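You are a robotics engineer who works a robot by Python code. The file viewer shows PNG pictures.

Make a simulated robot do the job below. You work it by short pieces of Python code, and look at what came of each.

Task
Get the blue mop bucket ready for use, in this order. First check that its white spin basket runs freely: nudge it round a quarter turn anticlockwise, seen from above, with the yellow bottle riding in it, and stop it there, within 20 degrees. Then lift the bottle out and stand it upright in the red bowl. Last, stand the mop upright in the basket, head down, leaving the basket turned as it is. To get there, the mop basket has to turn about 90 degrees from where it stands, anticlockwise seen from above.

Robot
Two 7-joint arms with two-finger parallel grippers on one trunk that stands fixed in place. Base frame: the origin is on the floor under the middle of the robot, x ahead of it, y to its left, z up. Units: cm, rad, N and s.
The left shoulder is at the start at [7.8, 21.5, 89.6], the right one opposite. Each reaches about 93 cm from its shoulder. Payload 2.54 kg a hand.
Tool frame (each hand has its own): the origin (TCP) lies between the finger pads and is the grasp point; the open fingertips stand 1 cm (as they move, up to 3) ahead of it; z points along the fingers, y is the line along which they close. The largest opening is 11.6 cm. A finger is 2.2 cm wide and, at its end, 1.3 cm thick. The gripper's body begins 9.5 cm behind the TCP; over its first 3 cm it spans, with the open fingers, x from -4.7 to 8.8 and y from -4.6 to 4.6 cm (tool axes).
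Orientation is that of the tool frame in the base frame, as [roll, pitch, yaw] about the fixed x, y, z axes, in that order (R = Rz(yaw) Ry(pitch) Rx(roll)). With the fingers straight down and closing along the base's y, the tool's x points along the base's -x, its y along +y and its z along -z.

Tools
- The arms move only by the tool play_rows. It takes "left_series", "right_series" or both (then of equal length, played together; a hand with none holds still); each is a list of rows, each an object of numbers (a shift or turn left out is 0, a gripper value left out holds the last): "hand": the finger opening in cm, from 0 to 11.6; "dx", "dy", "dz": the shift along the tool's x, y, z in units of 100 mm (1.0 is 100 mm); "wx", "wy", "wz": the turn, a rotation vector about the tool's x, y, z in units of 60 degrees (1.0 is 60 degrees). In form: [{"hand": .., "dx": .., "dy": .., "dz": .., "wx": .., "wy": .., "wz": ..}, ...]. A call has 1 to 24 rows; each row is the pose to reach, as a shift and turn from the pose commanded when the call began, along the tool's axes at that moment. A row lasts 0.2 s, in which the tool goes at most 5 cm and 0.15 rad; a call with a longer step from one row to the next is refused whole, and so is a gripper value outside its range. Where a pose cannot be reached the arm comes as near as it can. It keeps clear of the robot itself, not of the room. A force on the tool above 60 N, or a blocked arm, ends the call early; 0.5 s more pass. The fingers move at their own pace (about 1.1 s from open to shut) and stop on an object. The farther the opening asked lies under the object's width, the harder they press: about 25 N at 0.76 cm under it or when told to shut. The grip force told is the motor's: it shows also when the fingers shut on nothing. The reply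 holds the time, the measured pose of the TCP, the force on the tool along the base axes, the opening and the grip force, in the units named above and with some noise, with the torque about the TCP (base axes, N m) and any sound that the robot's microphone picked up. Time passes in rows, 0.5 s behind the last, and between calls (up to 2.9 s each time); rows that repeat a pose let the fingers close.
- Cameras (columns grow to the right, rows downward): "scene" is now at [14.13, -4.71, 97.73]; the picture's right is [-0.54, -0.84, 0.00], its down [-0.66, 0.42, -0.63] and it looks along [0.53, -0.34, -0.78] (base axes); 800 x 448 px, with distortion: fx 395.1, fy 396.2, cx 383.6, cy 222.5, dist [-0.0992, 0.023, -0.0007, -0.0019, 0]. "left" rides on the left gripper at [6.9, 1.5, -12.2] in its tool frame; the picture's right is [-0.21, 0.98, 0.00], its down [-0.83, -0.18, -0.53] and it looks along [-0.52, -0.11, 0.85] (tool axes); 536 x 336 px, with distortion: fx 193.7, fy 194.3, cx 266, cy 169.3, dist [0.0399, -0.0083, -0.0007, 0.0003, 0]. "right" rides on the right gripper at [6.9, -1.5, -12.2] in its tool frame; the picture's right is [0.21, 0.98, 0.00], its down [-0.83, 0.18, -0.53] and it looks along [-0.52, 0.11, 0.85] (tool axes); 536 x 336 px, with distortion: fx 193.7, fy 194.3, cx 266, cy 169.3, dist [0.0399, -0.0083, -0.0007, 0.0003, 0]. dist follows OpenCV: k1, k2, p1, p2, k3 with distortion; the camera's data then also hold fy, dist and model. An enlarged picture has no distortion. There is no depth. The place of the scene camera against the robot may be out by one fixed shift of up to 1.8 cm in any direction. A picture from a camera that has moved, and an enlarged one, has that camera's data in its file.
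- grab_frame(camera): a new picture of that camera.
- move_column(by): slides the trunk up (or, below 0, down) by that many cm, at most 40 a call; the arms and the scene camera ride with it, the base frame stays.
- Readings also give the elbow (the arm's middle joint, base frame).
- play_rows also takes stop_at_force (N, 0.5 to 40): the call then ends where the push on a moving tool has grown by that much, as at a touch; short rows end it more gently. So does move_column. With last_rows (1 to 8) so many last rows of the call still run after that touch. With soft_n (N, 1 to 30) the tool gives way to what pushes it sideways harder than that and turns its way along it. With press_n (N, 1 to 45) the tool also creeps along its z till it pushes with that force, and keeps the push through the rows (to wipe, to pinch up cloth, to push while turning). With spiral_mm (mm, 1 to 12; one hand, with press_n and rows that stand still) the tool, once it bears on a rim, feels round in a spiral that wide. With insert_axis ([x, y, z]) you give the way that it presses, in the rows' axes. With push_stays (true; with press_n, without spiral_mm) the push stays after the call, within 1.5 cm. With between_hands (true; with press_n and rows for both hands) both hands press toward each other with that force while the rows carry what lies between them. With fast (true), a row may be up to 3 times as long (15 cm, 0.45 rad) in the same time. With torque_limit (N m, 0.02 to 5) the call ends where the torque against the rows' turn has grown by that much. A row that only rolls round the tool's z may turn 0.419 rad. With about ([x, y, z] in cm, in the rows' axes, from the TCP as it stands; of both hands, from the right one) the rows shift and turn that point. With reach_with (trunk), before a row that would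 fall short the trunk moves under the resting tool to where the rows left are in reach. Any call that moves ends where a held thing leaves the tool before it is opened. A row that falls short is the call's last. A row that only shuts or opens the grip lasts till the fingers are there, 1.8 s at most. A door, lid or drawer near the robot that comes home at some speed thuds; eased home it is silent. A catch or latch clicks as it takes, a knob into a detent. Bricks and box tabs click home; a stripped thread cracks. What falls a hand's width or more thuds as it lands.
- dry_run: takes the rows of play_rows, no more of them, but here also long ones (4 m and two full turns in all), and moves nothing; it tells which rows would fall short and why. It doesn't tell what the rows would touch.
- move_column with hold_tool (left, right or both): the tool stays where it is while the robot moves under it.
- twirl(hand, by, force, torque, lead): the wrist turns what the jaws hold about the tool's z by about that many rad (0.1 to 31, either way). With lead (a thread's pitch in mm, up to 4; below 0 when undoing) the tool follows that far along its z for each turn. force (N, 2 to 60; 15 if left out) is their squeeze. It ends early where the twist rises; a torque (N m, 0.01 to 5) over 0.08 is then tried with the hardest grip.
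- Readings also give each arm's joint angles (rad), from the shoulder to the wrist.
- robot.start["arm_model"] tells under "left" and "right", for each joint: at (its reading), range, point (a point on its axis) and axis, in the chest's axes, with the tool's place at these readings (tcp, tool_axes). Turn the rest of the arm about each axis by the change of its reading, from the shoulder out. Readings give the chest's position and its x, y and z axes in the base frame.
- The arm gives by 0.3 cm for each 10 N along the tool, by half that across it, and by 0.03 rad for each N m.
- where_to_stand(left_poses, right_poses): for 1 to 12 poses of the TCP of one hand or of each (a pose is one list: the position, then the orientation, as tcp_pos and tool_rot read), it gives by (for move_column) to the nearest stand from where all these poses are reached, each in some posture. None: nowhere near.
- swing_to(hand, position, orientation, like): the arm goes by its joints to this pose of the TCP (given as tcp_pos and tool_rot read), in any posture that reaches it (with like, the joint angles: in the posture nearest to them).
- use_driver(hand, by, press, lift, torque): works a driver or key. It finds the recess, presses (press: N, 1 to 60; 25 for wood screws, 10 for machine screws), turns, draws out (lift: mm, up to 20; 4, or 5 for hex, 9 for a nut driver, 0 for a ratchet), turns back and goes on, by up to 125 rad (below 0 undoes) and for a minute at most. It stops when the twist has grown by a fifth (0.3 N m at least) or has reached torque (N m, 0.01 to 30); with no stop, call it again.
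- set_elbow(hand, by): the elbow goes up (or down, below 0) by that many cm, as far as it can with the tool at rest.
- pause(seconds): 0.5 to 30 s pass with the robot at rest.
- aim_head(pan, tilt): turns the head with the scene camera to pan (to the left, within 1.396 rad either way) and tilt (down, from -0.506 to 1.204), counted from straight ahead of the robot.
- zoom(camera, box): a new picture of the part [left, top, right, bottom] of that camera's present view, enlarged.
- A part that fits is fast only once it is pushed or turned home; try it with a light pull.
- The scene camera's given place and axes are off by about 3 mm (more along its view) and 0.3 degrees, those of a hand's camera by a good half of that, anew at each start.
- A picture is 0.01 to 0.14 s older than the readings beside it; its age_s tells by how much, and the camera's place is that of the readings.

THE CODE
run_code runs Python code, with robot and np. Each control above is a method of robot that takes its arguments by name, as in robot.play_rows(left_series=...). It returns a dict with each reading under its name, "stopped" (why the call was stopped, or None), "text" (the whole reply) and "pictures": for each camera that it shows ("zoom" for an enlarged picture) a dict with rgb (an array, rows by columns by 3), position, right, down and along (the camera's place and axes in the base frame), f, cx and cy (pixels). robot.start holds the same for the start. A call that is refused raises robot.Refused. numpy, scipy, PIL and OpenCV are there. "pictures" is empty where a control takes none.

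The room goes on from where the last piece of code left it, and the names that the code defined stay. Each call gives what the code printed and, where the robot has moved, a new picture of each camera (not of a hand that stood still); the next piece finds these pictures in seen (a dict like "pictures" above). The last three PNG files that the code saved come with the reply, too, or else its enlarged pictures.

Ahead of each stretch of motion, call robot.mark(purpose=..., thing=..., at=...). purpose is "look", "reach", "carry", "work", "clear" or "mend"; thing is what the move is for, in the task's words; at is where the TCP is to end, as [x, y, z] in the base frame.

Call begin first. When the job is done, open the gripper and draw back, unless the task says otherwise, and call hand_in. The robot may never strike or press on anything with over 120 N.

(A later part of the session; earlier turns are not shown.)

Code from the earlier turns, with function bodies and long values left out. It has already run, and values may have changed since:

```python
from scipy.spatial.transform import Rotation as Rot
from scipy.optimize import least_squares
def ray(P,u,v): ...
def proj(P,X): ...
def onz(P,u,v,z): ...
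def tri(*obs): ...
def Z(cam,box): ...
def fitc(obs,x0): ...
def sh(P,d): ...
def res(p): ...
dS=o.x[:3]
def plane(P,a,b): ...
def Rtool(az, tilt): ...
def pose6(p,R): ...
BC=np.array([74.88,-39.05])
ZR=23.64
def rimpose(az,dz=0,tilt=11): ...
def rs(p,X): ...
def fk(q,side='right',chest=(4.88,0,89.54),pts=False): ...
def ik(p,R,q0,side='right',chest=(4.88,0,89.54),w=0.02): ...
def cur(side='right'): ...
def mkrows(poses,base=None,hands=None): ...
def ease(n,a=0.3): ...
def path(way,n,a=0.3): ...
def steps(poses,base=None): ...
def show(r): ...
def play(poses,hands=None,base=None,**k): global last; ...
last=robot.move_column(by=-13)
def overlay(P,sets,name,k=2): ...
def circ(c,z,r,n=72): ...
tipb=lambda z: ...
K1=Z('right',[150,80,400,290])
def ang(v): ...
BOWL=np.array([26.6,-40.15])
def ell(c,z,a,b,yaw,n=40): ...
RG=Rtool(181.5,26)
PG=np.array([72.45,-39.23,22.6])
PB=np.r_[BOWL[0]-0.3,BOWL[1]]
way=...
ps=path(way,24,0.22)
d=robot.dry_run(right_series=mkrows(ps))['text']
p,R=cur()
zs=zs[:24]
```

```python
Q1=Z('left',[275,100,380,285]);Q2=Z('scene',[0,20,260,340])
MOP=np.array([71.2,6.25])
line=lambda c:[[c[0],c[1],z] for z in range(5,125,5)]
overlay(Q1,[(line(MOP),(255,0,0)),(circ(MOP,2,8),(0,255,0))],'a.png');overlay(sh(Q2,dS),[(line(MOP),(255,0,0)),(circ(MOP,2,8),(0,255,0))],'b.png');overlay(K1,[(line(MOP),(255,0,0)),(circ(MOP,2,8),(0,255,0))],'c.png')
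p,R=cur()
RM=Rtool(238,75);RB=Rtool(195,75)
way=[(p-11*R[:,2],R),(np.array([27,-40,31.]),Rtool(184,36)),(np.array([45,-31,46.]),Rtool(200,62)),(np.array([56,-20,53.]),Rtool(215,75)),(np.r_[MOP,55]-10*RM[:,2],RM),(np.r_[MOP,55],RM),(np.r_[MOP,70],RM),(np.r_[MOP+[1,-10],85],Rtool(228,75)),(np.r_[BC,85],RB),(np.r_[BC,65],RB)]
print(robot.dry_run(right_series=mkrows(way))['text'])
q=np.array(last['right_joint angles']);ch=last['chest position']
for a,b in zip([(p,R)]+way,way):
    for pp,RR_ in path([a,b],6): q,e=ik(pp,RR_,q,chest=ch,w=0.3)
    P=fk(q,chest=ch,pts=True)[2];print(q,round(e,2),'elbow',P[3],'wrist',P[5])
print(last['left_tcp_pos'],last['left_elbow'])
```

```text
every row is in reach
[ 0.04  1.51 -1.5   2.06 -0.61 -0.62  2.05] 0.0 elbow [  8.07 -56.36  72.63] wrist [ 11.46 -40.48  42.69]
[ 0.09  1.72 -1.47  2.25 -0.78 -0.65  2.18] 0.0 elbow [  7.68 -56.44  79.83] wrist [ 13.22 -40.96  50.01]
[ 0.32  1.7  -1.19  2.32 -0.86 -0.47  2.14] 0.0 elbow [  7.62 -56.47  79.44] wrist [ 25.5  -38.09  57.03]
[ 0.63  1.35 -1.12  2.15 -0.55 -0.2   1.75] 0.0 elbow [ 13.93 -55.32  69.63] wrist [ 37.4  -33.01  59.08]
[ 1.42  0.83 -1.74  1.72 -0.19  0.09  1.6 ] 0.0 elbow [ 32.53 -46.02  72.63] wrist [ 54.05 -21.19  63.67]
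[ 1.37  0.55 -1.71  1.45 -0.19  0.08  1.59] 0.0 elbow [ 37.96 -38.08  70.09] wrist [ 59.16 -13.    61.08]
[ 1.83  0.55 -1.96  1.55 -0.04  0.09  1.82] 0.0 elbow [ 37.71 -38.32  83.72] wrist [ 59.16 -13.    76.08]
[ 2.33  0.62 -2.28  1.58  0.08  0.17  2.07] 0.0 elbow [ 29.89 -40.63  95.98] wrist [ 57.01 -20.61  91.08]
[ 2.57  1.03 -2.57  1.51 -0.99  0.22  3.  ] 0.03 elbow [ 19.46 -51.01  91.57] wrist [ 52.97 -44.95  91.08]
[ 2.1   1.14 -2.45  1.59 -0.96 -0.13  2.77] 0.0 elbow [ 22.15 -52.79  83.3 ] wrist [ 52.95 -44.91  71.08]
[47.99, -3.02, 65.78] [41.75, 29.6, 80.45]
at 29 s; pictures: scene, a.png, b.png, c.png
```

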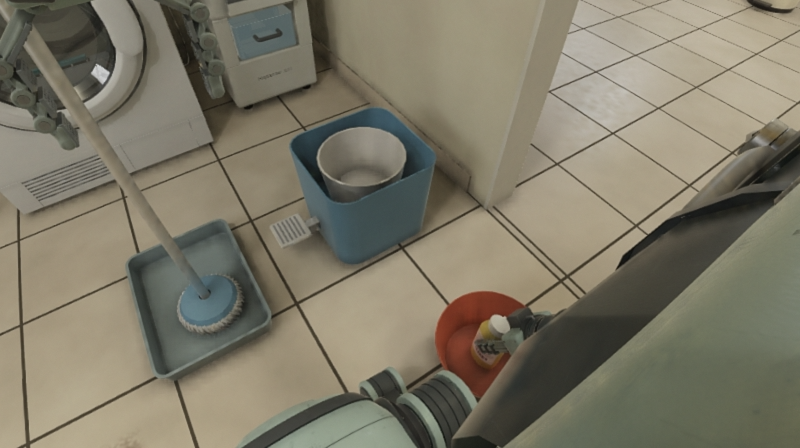

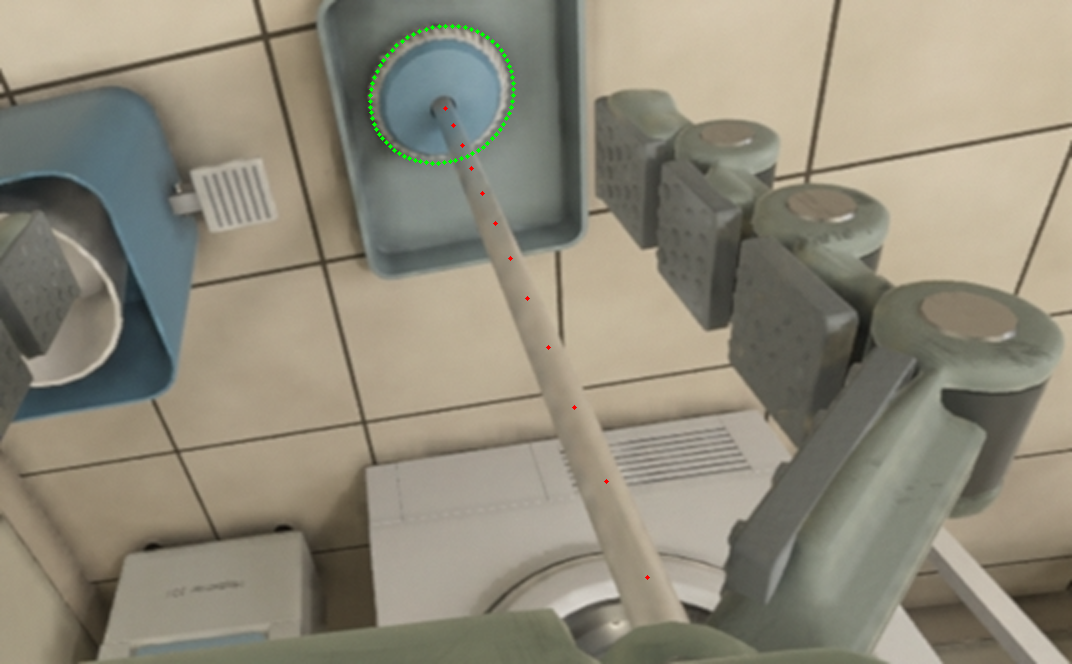

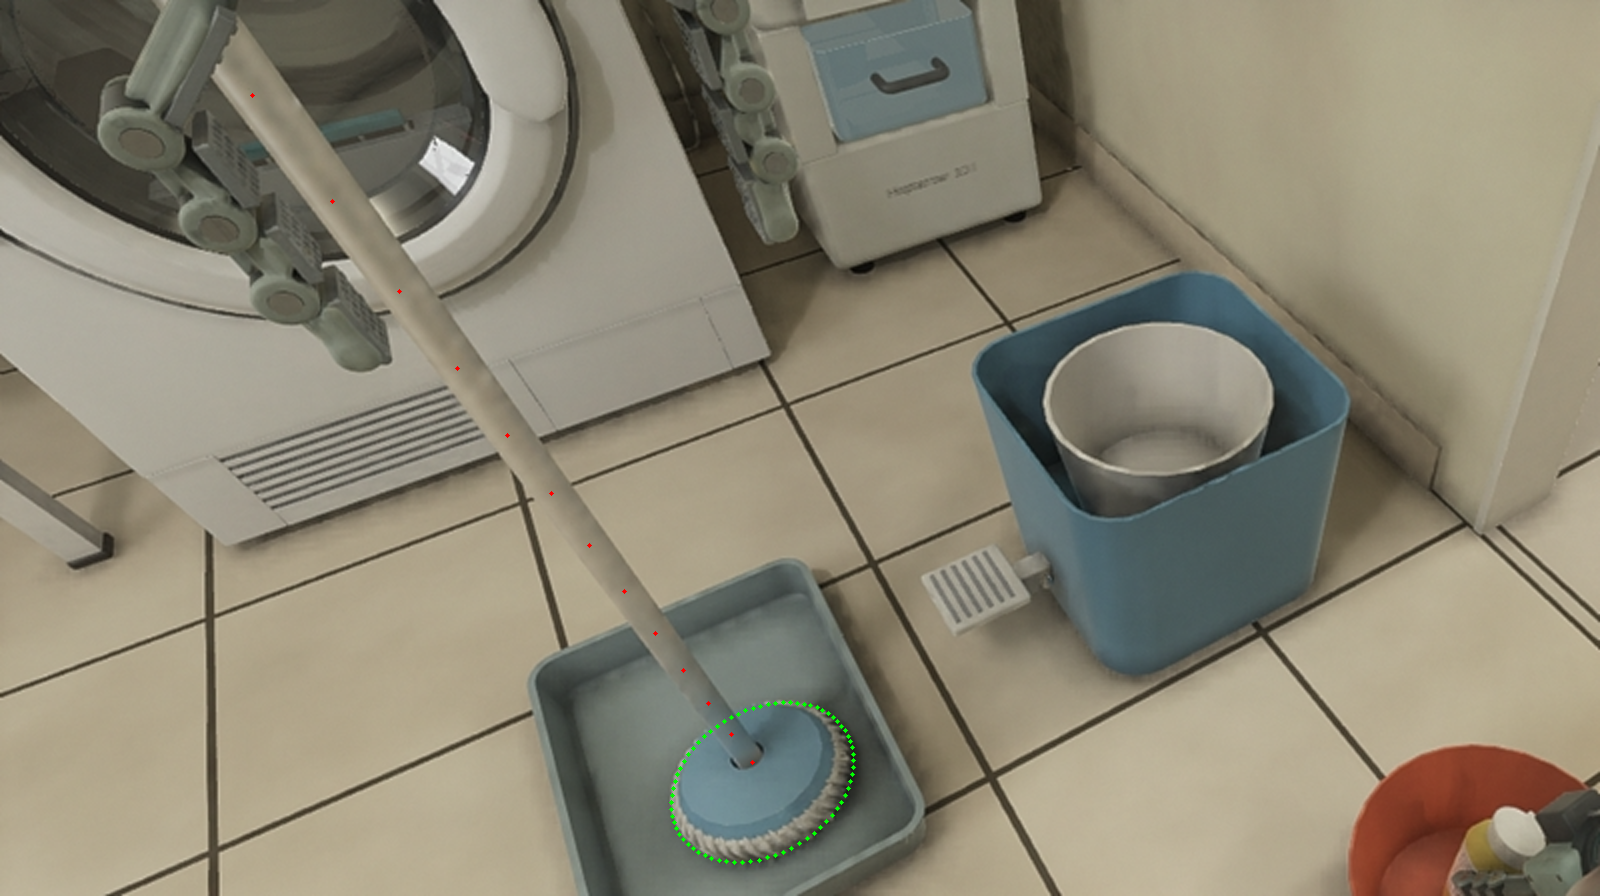

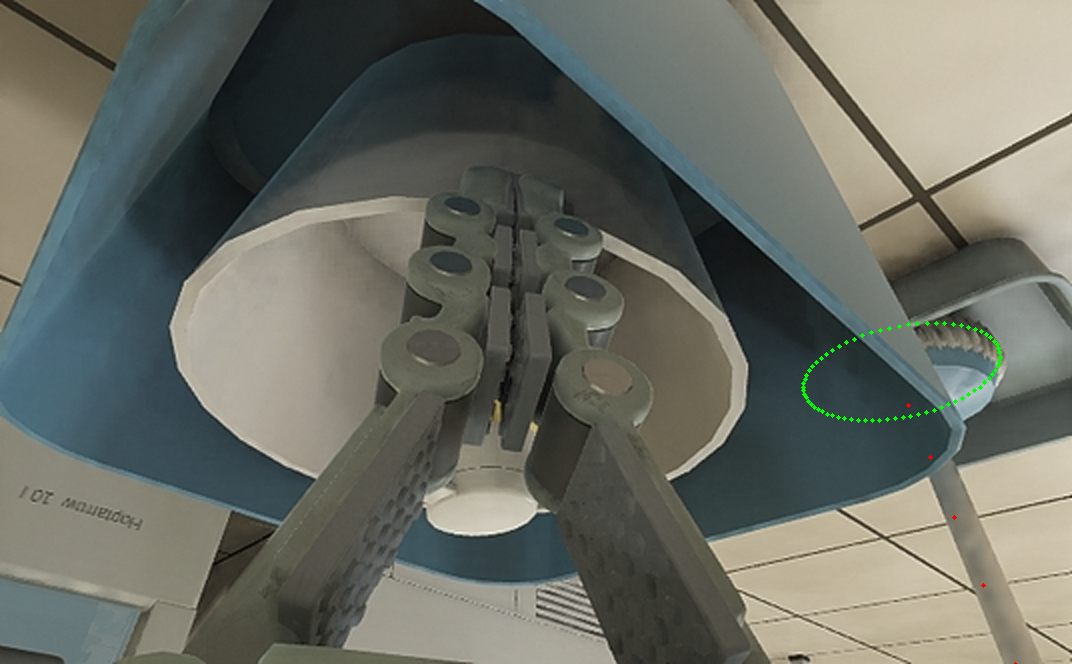

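```python
MOP=np.array([71.2,6.2]);ZM=51.
p,R=cur()
RM=Rtool(246,60);RB=Rtool(203,60)
way=[(p-10*R[:,2]+[1,0,1],R),(np.array([28,-39.5,31.]),Rtool(184,32)),(np.array([46,-31,46.]),Rtool(198,50)),(np.array([60,-15,55.]),Rtool(222,60)),(np.r_[MOP,ZM]-9*RM[:,2],RM),(np.r_[MOP,ZM],RM),(np.r_[MOP,ZM+15],RM),(np.r_[MOP+[1,-10],ZM+29],Rtool(236,60)),(np.r_[BC,ZM+29],RB),(np.r_[BC,ZM+10],RB)]
d=robot.dry_run(right_series=mkrows(way))['text'];print(d)
q=np.array(last['right_joint angles']);ch=last['chest position']
for a,b in zip([(p,R)]+way,way):
    for pp,RR_ in path([a,b],6): q,e=ik(pp,RR_,q,chest=ch,w=0.3)
    P=fk(q,chest=ch,pts=True)[2];print(q,round(e,2),'elbow',P[3],'wrist',P[5])
if d.startswith('every row'):
    robot.mark(purpose='clear',thing='yellow bottle',at=[float(v) for v in way[0][0]])
    p1=p+[0,0,-0.08]
    ps=[(p1,R),(p1,R)]+path([(p1,R),way[0]],6,0.35)
    play(ps,hands=[None,8.0]+[8.0]*6)
    T1=Z('right',[130,0,400,290]);T2=Z('scene',[400,260,580,420])
```

```text
every row is in reach
[ 0.07  1.51 -1.49  2.05 -0.54 -0.6   2.  ] 0.0 elbow [  8.23 -56.35  72.56] wrist [ 12.9  -40.48  42.79]
[ 0.14  1.72 -1.42  2.27 -0.52 -0.58  1.97] 0.0 elbow [  7.62 -56.44  79.88] wrist [ 15.58 -40.36  50.93]
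[ 0.22  1.7  -0.89  2.35  0.06 -0.44  1.4 ] 0.0 elbow [  8.38 -56.45  79.65] wrist [ 28.88 -36.56  61.1 ]
[ 0.76  1.11 -0.92  2.06  1.1  -0.59  0.16] 0.0 elbow [ 20.34 -52.19  65.21] wrist [ 44.87 -28.61  66.75]
[ 1.    0.61 -0.97  1.52  1.61 -0.83 -0.59] 0.0 elbow [ 33.31 -40.23  61.59] wrist [ 59.74 -19.51  67.25]
[ 1.01  0.39 -1.03  1.29  1.55 -0.76 -0.65] 0.0 elbow [ 36.25 -33.4   60.02] wrist [ 62.91 -12.39  62.75]
[ 1.24  0.42 -1.    1.37  1.55 -0.93 -0.42] 0.0 elbow [ 39.02 -34.17  67.05] wrist [ 62.92 -12.39  77.75]
[ 1.45  0.57 -0.92  1.41  1.57 -1.1  -0.22] 0.0 elbow [ 38.08 -38.95  74.17] wrist [ 60.81 -20.67  91.75]
[ 1.39  1.03 -0.83  1.33  1.51 -1.09 -0.2 ] 0.0 elbow [ 26.98 -50.77  74.57] wrist [ 56.14 -46.99  91.75]
[ 1.    1.11 -0.87  1.43  1.56 -0.69 -0.3 ] 0.0 elbow [ 22.74 -52.19  68.6 ] wrist [ 56.14 -46.99  72.75]
stopped: None
time: 31.3
right_tcp_pos: [22.93, -40.17, 21.64]
right_tool_rot: [-3.141, 0.455, -3.115]
right_wrist_force: [0.0, -0.1, 0.5]
right_moment: [-0.02, -0.01, -0.03]
right_finger_gap: 7.96
right_grip_force: 0.0
right_joint angles: [0.035, 1.51, -1.457, 2.053, -0.56, -0.604, 2.014]
right_elbow: [8.34, -56.28, 72.46]
right joints allow a turn about the tool's z of: [0.873, -5.061]
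trunk travel left (down, up): [-0.3, 28.6]
chest position: [4.75, -0.02, 76.64]
head pan, tilt: [-0.571, 0.894]
at 31 s; pictures: scene, right, 101_zoom.png, 102_zoom.png
```

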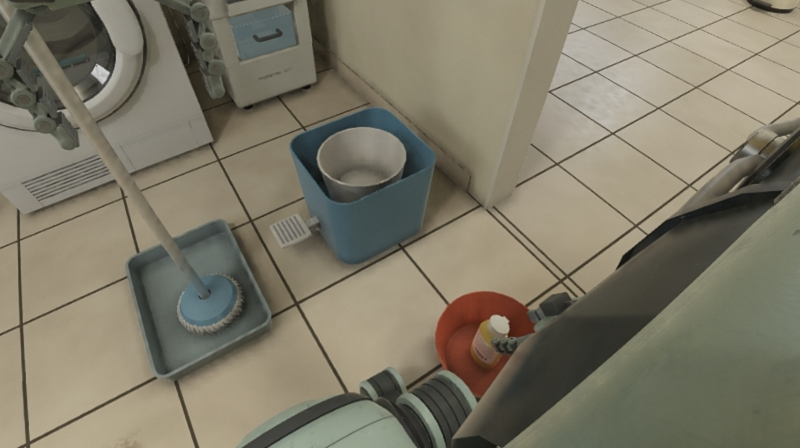

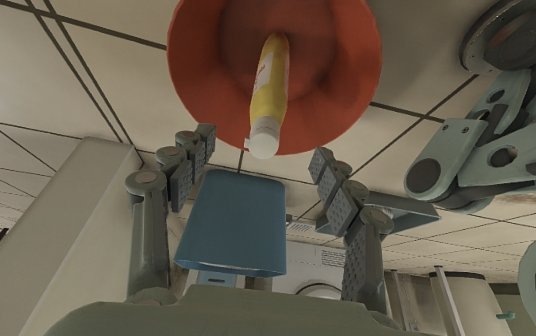

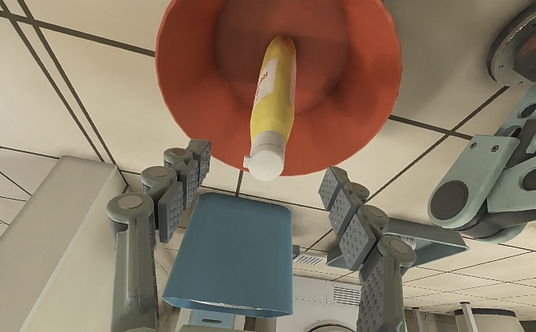

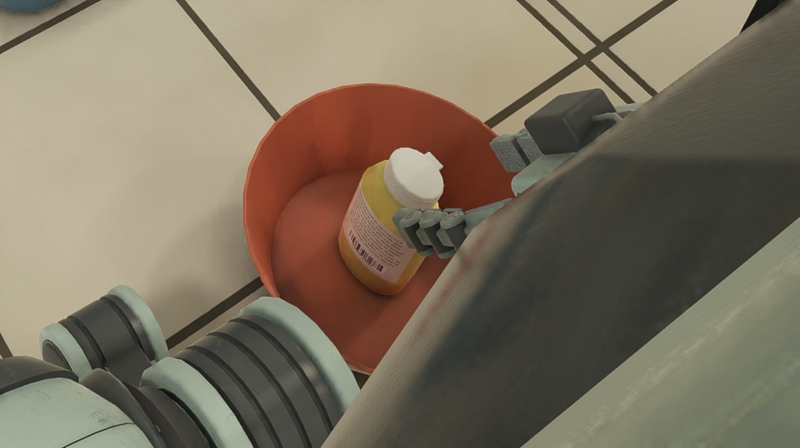

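```python
p,R=cur();PM=np.r_[MOP,ZM]
way=[(p,R),(np.array([28,-39.5,31.]),Rtool(184,30)),(np.array([46,-32,46.]),Rtool(200,47)),(np.array([61,-17,54.]),Rtool(228,59)),(PM-9*RM[:,2],RM)]
ps=path(way,20,0.25);print(steps(ps))
d=robot.dry_run(right_series=mkrows(ps))['text'];print(d)
if d.startswith('every row'):
    robot.mark(purpose='reach',thing='mop',at=[float(v) for v in PM])
    play(ps)
    U1=Z('right',[150,20,390,300]);U2=Z('left',[200,100,380,285])
```

```text
(np.float64(5.3), 0.118)
every row is in reach
Traceback (most recent call last):
  File "code22", line 7, in <module>
    play(ps)
    ~~~~^^^^
  File "code9", line 28, in play
    last=robot.play_rows(right_series=mkrows(poses,base,hands),**k);show(last);return last
Refused: row 7 steps farther than a row can; nothing moved
at 31 s; pictures: scene
```

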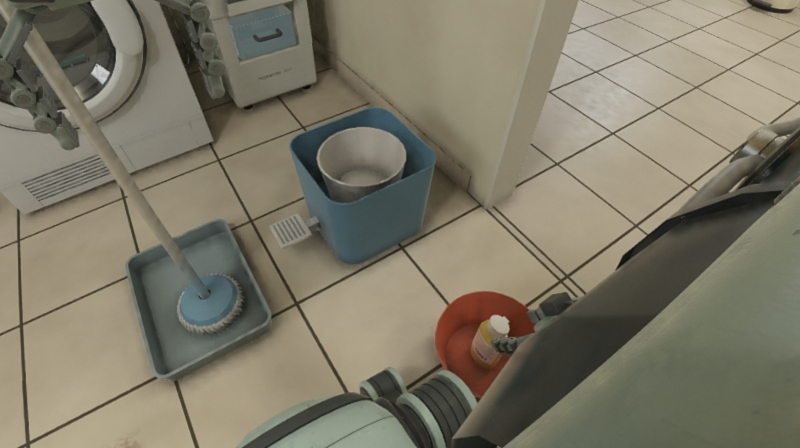

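```python
ps=path(way,23,0.25);print(steps(ps))
play(ps)
U1=Z('right',[150,20,390,300]);U2=Z('left',[200,100,380,285])
overlay(U1,[([[MOP[0],MOP[1],z] for z in range(5,125,2)],(255,0,0))],'a.png')
```

```text
(np.float64(4.61), 0.103)
stopped: None
time: 36.7
right_tcp_pos: [67.99, -0.98, 55.36]
right_tool_rot: [3.131, 1.043, -1.991]
right_wrist_force: [-0.3, -0.6, 0.6]
right_moment: [-0.02, 0.0, 0.04]
right_finger_gap: 7.96
right_grip_force: 0.1
right_joint angles: [0.836, 0.476, -0.672, 1.508, 1.415, -1.038, -0.618]
right_elbow: [32.22, -36.46, 56.45]
right joints allow a turn about the tool's z of: [3.665, -2.269]
trunk travel left (down, up): [-0.3, 28.6]
chest position: [4.75, -0.02, 76.59]
head pan, tilt: [-0.571, 0.894]
at 37 s; pictures: scene, right, a.png
```

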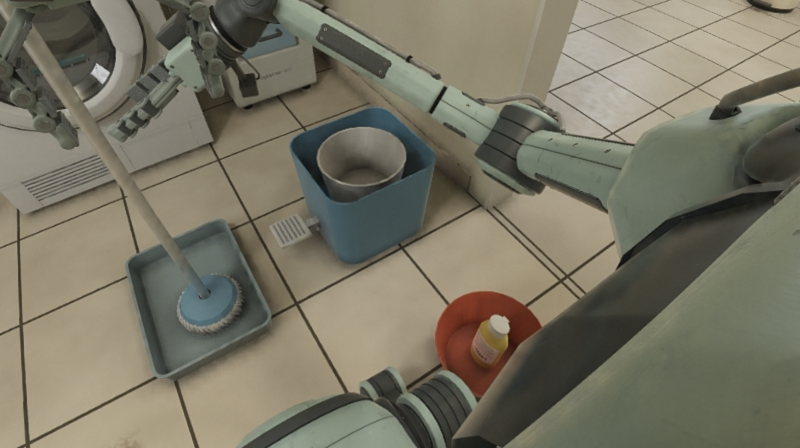

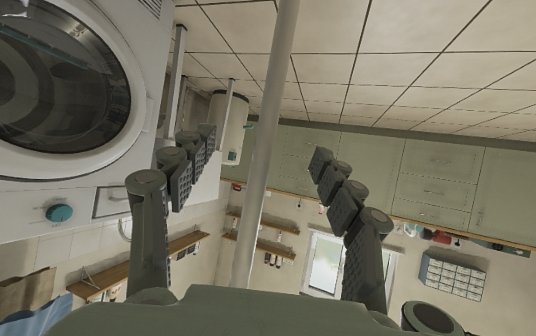

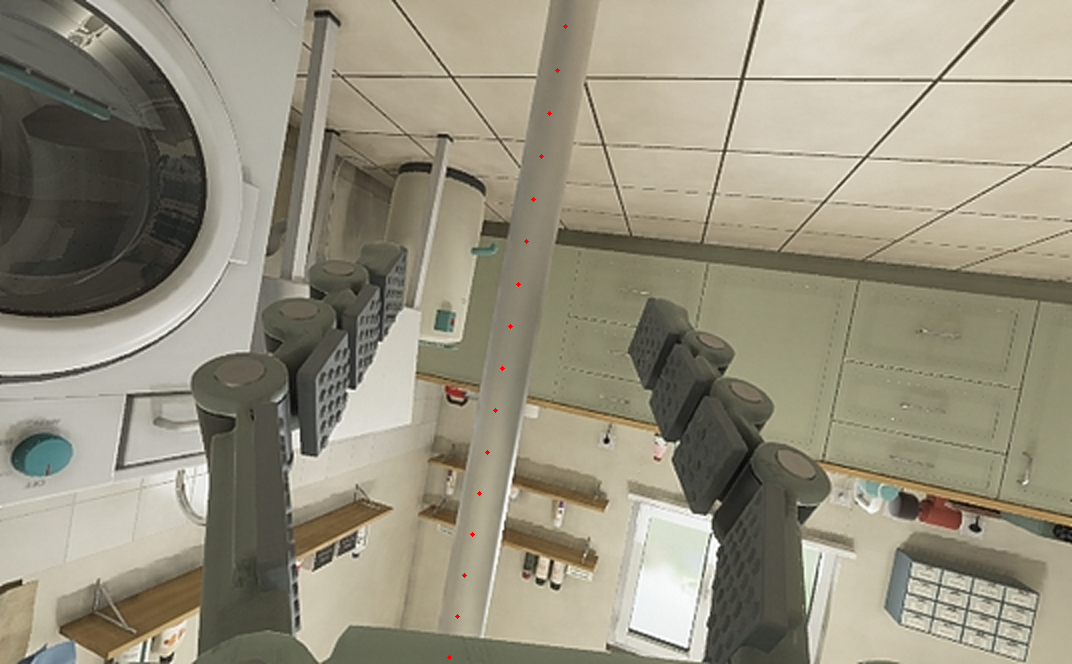

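```python
robot.mark(purpose='look',thing='free space above the mop and the bucket',at=[float(v) for v in cur()[0]])
last=robot.aim_head(pan=-0.3,tilt=-0.45);show(last)
V=robot.grab_frame(camera='scene')['pictures']['scene']
overlay(sh(V,dS),[([[71,6.3,z] for z in range(80,180,10)],(255,0,0)),([[BC[0],BC[1],z] for z in range(80,180,10)],(0,0,255))],'a.png',1.5)
```

```text
stopped: None
time: 38.6
right_tcp_pos: [67.97, -0.98, 55.39]
right_tool_rot: [3.135, 1.046, -1.992]
right_wrist_force: [0.6, 0.9, 0.2]
right_moment: [-0.01, -0.01, 0.02]
right_finger_gap: 7.96
right_grip_force: 0.0
right_joint angles: [0.834, 0.476, -0.672, 1.511, 1.414, -1.037, -0.614]
right_elbow: [32.22, -36.46, 56.45]
trunk travel left (down, up): [-0.3, 28.6]
chest position: [4.75, -0.02, 76.59]
head pan, tilt: [-0.3, -0.45]
at 39 s; pictures: scene, a.png
```

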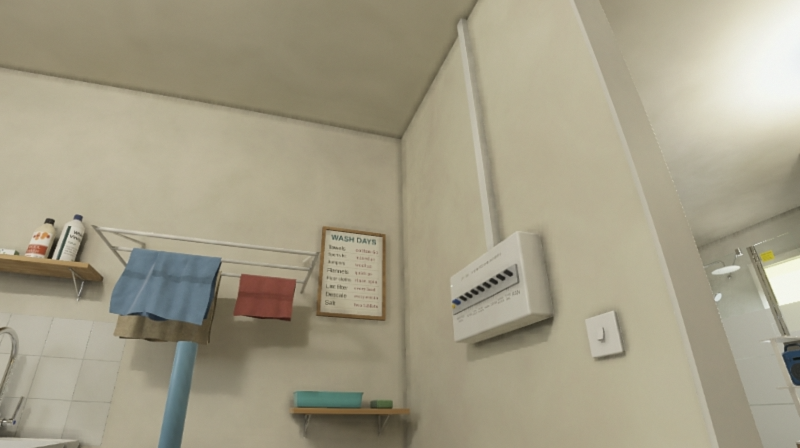

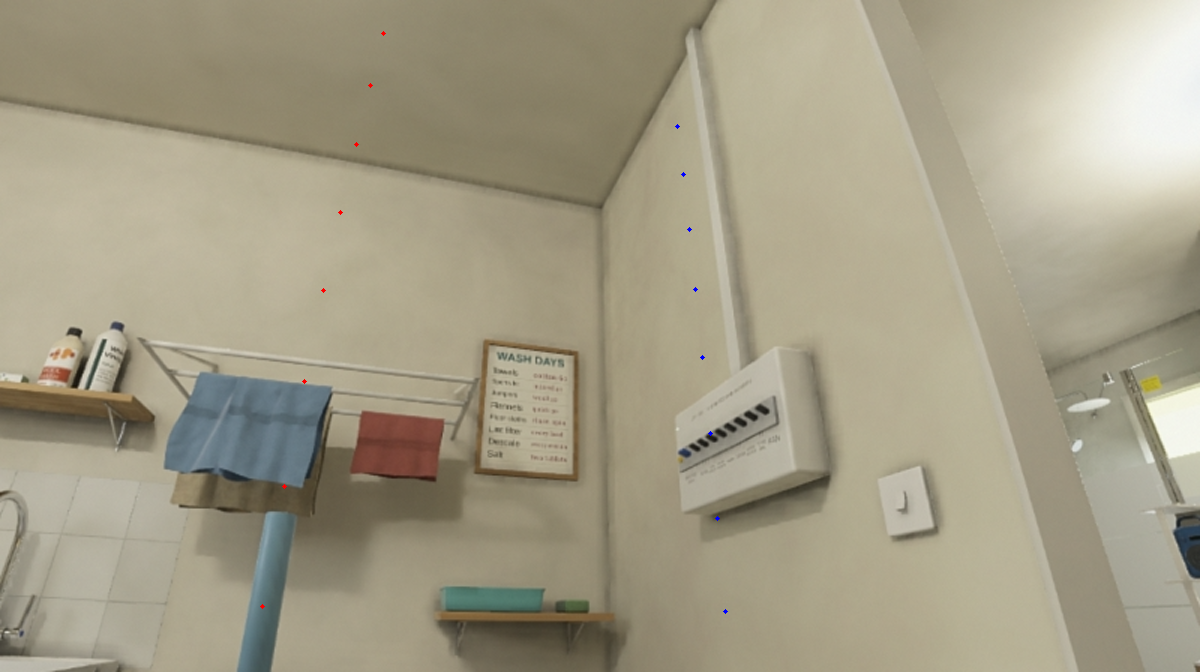

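```python
last=robot.aim_head(pan=-0.571,tilt=0.894)
MOP=np.array([71.0,6.27]);PM=np.r_[MOP,ZM]
robot.mark(purpose='reach',thing='mop',at=[float(v) for v in PM])
ps=path([cur(),(PM,RM)],7,0.35);print(steps(ps))
play(ps+[ps[-1]]*2,hands=[8]*4+[7,6,5.2]+[4.4,0])
W1=Z('right',[150,20,390,300]);W2=Z('left',[200,100,380,285]);W3=Z('scene',[0,20,260,340])
```

```text
(np.float64(1.98), 0.001)
stopped: None
time: 43.4
right_tcp_pos: [71.13, 6.27, 51.03]
right_tool_rot: [3.137, 1.051, -1.993]
right_wrist_force: [-0.7, 0.4, 0.6]
right_mean force: [-0.32, 0.21, 0.42]
right_moment: [0.04, 0.03, -0.03]
right_finger_gap: 2.04
right_grip_force: 24.4
right_joint angles: [0.866, 0.286, -0.744, 1.292, 1.337, -0.941, -0.682]
right_elbow: [34.48, -30.26, 55.52]
right joints allow a turn about the tool's z of: [4.014, -2.269]
trunk travel left (down, up): [-0.3, 28.6]
chest position: [4.75, -0.02, 76.59]
head pan, tilt: [-0.571, 0.894]
at 43 s; pictures: scene, right, 116_zoom.png, 117_zoom.png, 118_zoom.png
```

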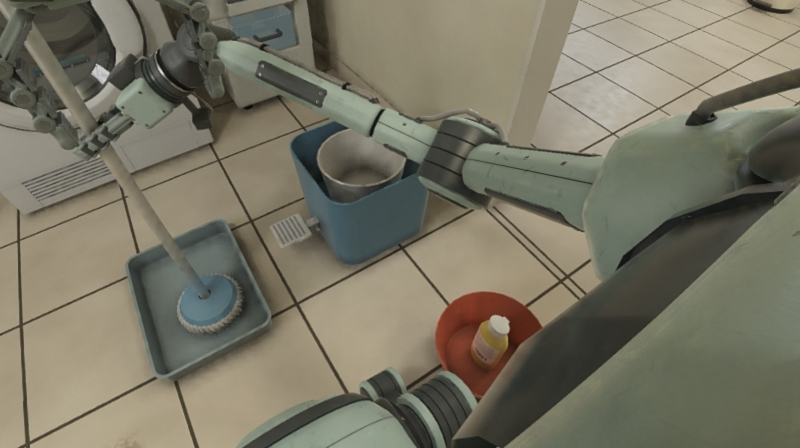

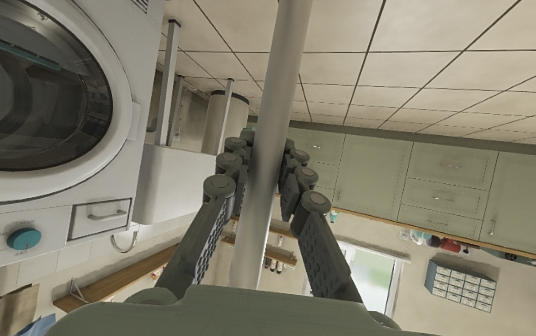

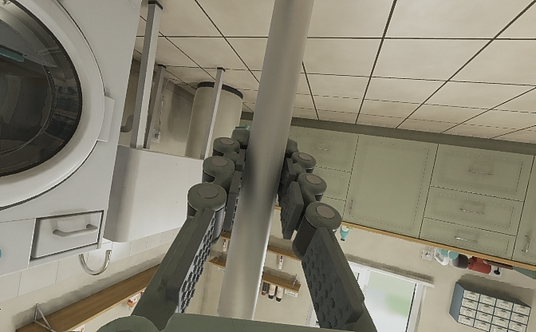

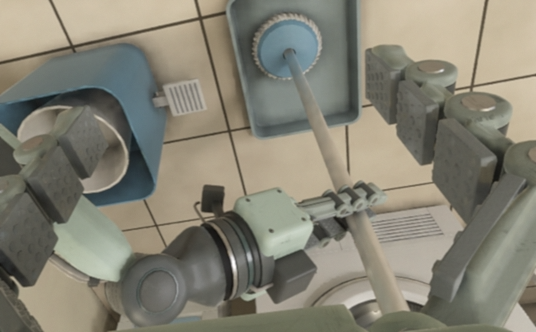

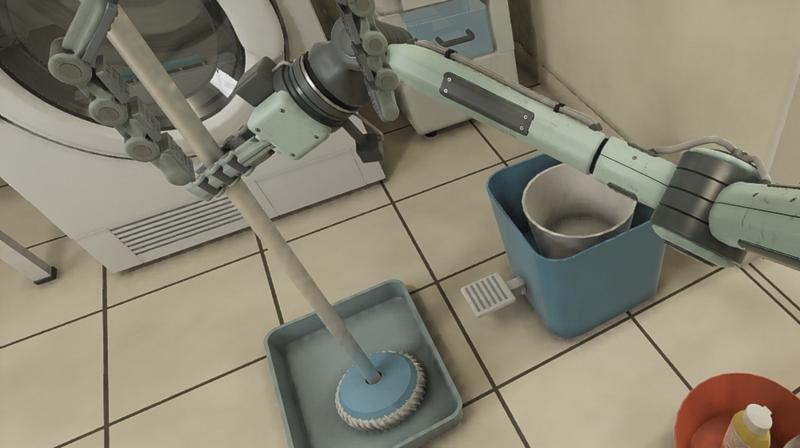

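```python
p,R=cur();ZM0=p[2]
way=[(p,R),(p+[0.1,-0.2,11],RM),(np.array([72,1.,74]),Rtool(243,60)),(np.array([73,-10,80.]),Rtool(233,60)),(np.r_[BC+[-0.3,7],80.3],Rtool(210,60)),(np.r_[BC,78.5],RB)]
ps=path(way,24,0.28);print(steps(ps));print(np.array([x[0] for x in ps]).T)
d=robot.dry_run(right_series=mkrows(ps))['text'];print(d)
if d.startswith('every row'):
    robot.mark(purpose='carry',thing='mop into the basket',at=[float(BC[0]),float(BC[1]),61.8])
    play(ps)
    X1=Z('right',[150,20,390,300]);X2=Z('left',[110,110,250,260]);X3=Z('scene',[290,60,435,225])
```

```text
(np.float64(4.15), 0.069)
[[ 71.13  71.13  71.14  71.15  71.18  71.22  71.32  71.54  71.82  72.09
   72.39  72.71  73.01  73.31  73.61  73.9   74.18  74.42  74.59  74.71
   74.79  74.84  74.87  74.88]
 [  6.27   6.27   6.26   6.23   6.18   6.1    5.64   4.27   2.36   0.21
   -2.82  -6.48 -10.18 -13.82 -17.6  -21.47 -25.37 -29.09 -32.18 -34.67
  -36.59 -37.96 -38.78 -39.05]
 [ 51.32  52.2   53.66  55.67  58.23  61.28  64.9   68.74  72.19  74.84
   77.27  79.2   80.01  80.1   80.18  80.24  80.28  80.3   80.3   79.94
   79.35  78.87  78.59  78.5 ]]
every row is in reach
stopped: None
time: 48.7
right_tcp_pos: [74.6, -38.94, 78.6]
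right_tool_rot: [3.134, 1.045, -2.751]
right_wrist_force: [-0.5, 0.3, -4.6]
right_moment: [0.03, 0.04, -0.02]
right_finger_gap: 2.04
right_grip_force: 24.2
right_joint angles: [1.164, 0.894, -0.422, 1.358, 1.293, -1.251, -0.225]
right_elbow: [29.2, -48.56, 69.49]
right joints allow a turn about the tool's z of: [4.538, -2.793]
trunk travel left (down, up): [-0.3, 28.6]
chest position: [4.77, -0.03, 76.65]
head pan, tilt: [-0.571, 0.894]
at 49 s; pictures: scene, right, 122_zoom.png, 123_zoom.png, 124_zoom.png
```

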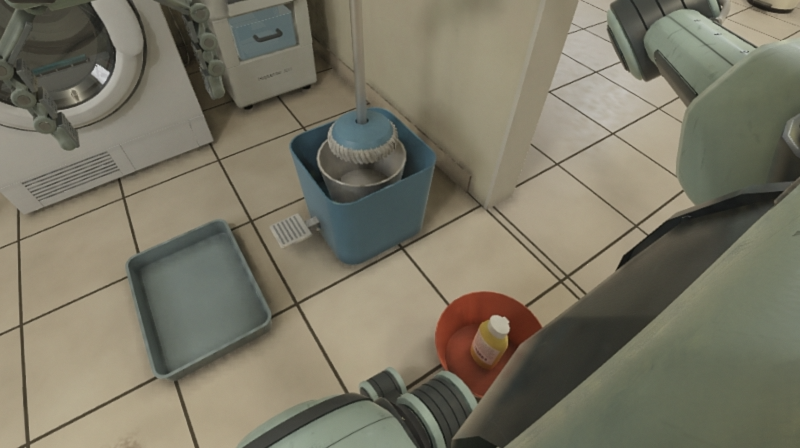

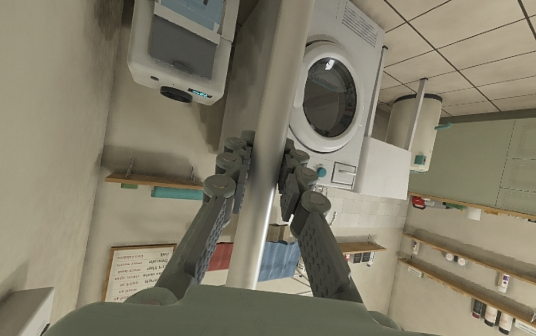

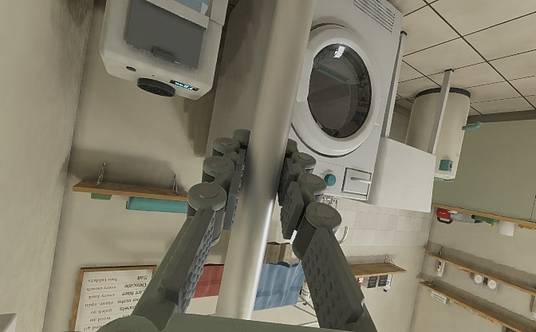

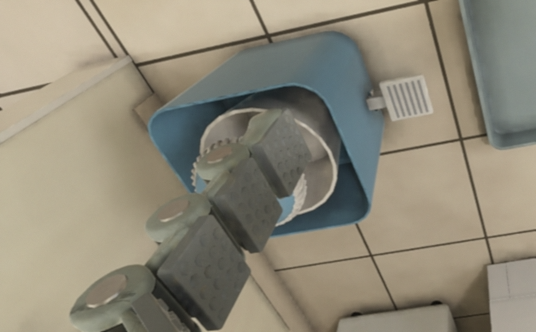

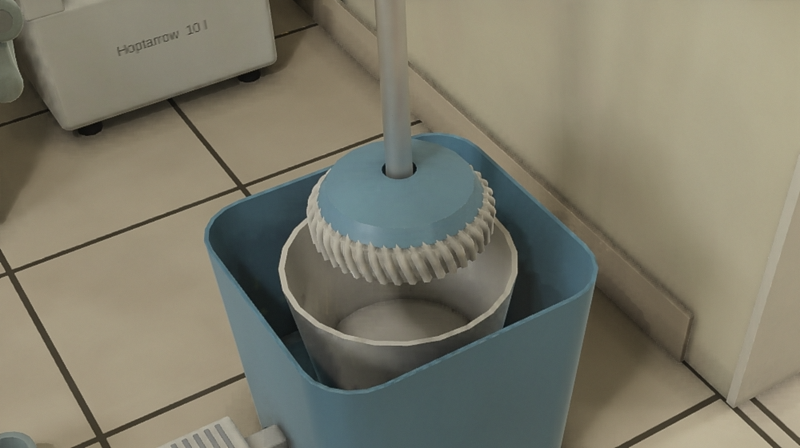

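```python
Y1=Z('scene',[312,100,412,205])
o_,d_=ray(sh(Q2,dS),372.5,377.5);t=((MOP-o_[:2])@d_[:2])/(d_[:2]@d_[:2]);hub0=o_+t*d_;print('hub in tray',hub0)
p,R=cur();dz=p[2]-ZM0
for h in (hub0[2],6.3,6.8,7.2): print(h,onz(sh(X3,dS),399,170,h+dz))
# rigid prediction
Rg=Rot.from_euler('xyz',[3.137,1.051,-1.993]).as_matrix();pg=np.array([71.13,6.27,51.03])
loc=Rg.T@(np.r_[MOP,0.4]-pg);print('bottom by kinematics',p+R@loc,'axis',R@Rg.T@[0,0,1]*100)
rimX=[(278,268),(282,291),(299,313),(324,330),(358,342),(398,345),(437,340),(470,328),(497,309),(513,286),(518,262)]
pts=np.array([onz(sh(X3,dS),u,v,ZR) for u,v in rimX]);o=least_squares(lambda c:np.hypot(pts[:,0]-c[0],pts[:,1]-c[1])-10.55,[75,-39]);print('rim centre in scene',o.x)
c=onz(sh(X3,dS),399,170,hub0[2]+dz)
sets=[(circ(c,dz+0.4,7.5),(255,0,0)),(circ(c,dz+3,7.7),(0,255,0)),(circ(o.x,ZR,10.55),(0,0,255)),(circ(o.x,11.2,8.1),(255,0,255))]
overlay(sh(Y1,dS),sets,'a.png');overlay(X2,sets,'b.png')
```

```text
hub in tray [70.99  6.3   6.56]
6.561672689436648 [ 73.75 -38.98  34.13]
6.3 [ 74.05 -39.15  33.87]
6.8 [ 73.47 -38.83  34.37]
7.2 [ 73.   -38.57  34.77]
bottom by kinematics [ 74.2  -38.9   27.97] axis [  0.61   0.09 100.  ]
rim centre in scene [ 75.11 -39.19]
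at 49 s; pictures: a.png, b.png
```

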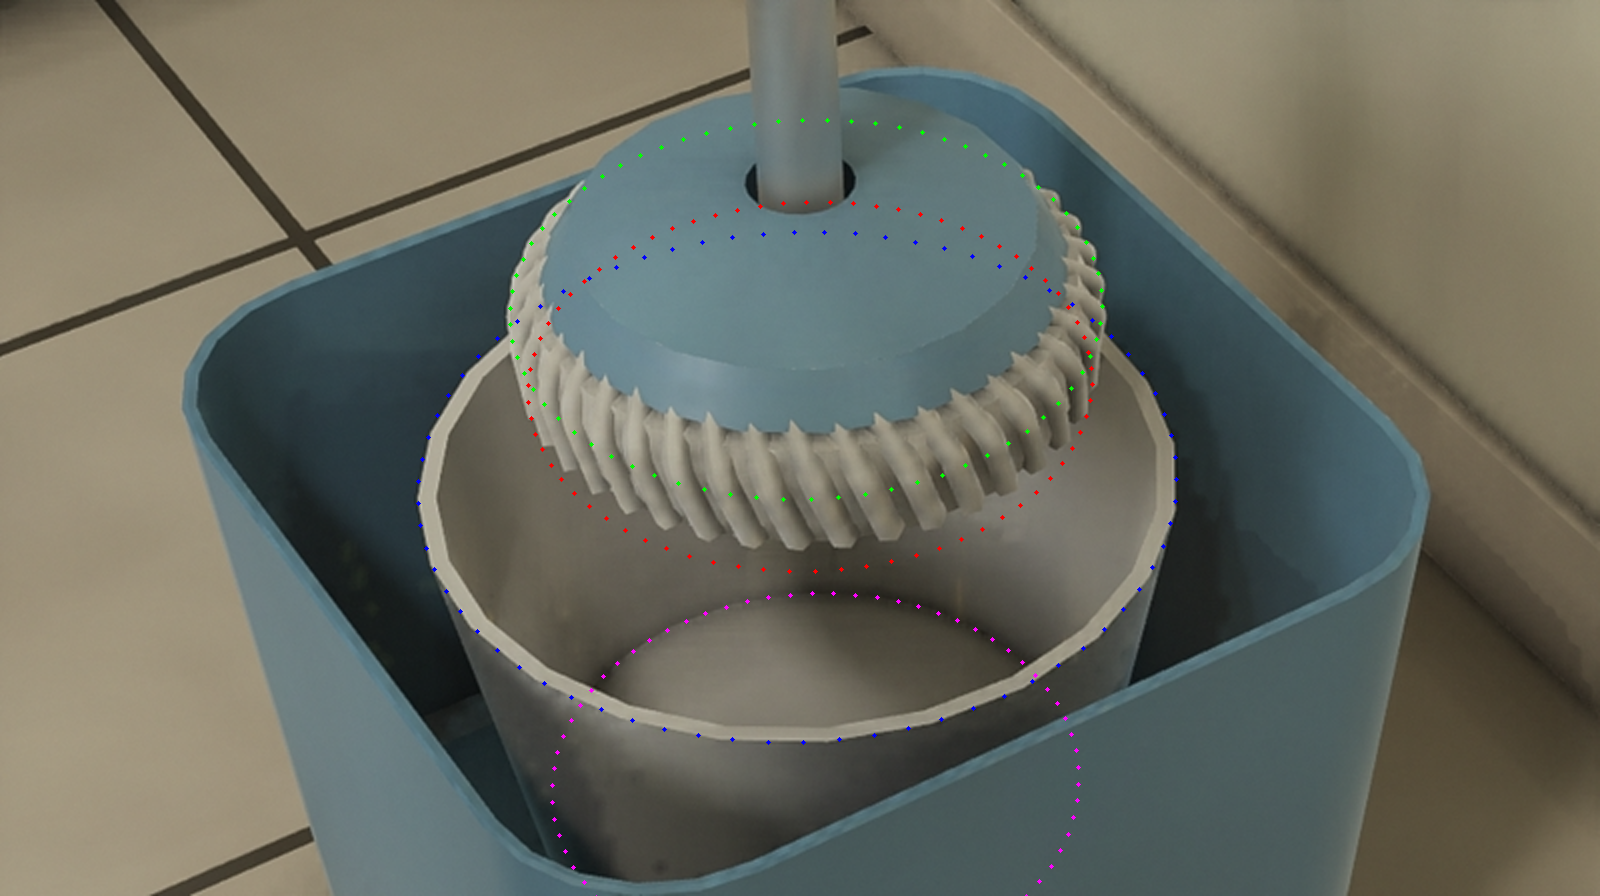

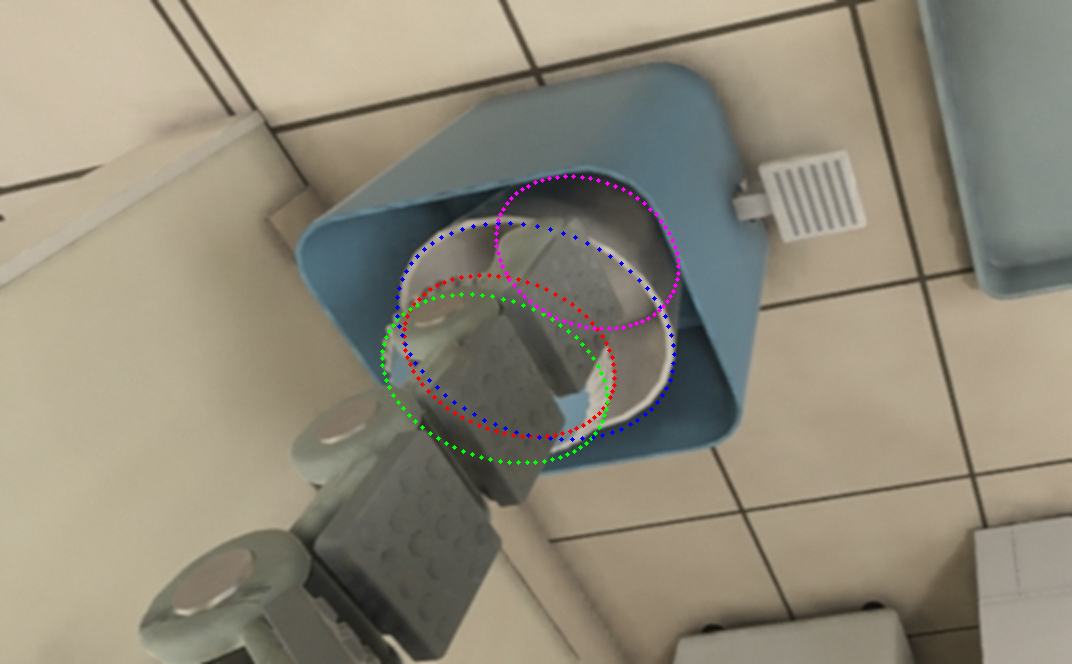

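```python
p,R=cur()
R2=Rot.from_rotvec([0.0,-0.008,0]).as_matrix()@R
way=[(p,R),(np.array([75.25,-39.0,74.5]),R2),(np.array([75.25,-39.0,65.0]),R2)]
ps=path(way,10,0.35);print(steps(ps))
play(ps)
Y2=Z('scene',[312,100,412,205]);Y3=Z('left',[110,110,250,260])
p,R=cur();dz=p[2]-ZM0
print('bottom by kinematics',p+R@loc,'axis',R@Rg.T@[0,0,1]*100)
cs=o.x
sets=[(circ(cs,dz+6.56,1.45,20),(255,0,0)),(circ(cs,dz+3,7.7),(0,255,0)),(circ(cs,ZR,10.55),(0,0,255))]
overlay(sh(Y2,dS),sets,'a.png');overlay(Y3,sets,'b.png')
```

```text
(np.float64(2.1), 0.003)
stopped: None
time: 51.8
right_tcp_pos: [75.61, -39.05, 65.14]
right_tool_rot: [-3.14, 1.052, -2.742]
right_wrist_force: [0.3, -0.3, -4.7]
right_moment: [-0.04, -0.1, -0.02]
right_finger_gap: 2.04
right_grip_force: 25.1
right_joint angles: [0.848, 0.918, -0.396, 1.407, 1.318, -0.988, -0.314]
right_elbow: [25.49, -48.89, 63.31]
right joints allow a turn about the tool's z of: [4.887, -2.618]
trunk travel left (down, up): [-0.3, 28.6]
chest position: [4.78, -0.03, 76.6]
head pan, tilt: [-0.571, 0.894]
bottom by kinematics [ 75.62 -39.08  14.51] axis [ -0.21   0.24 100.  ]
at 52 s; pictures: scene, right, a.png, b.png
```

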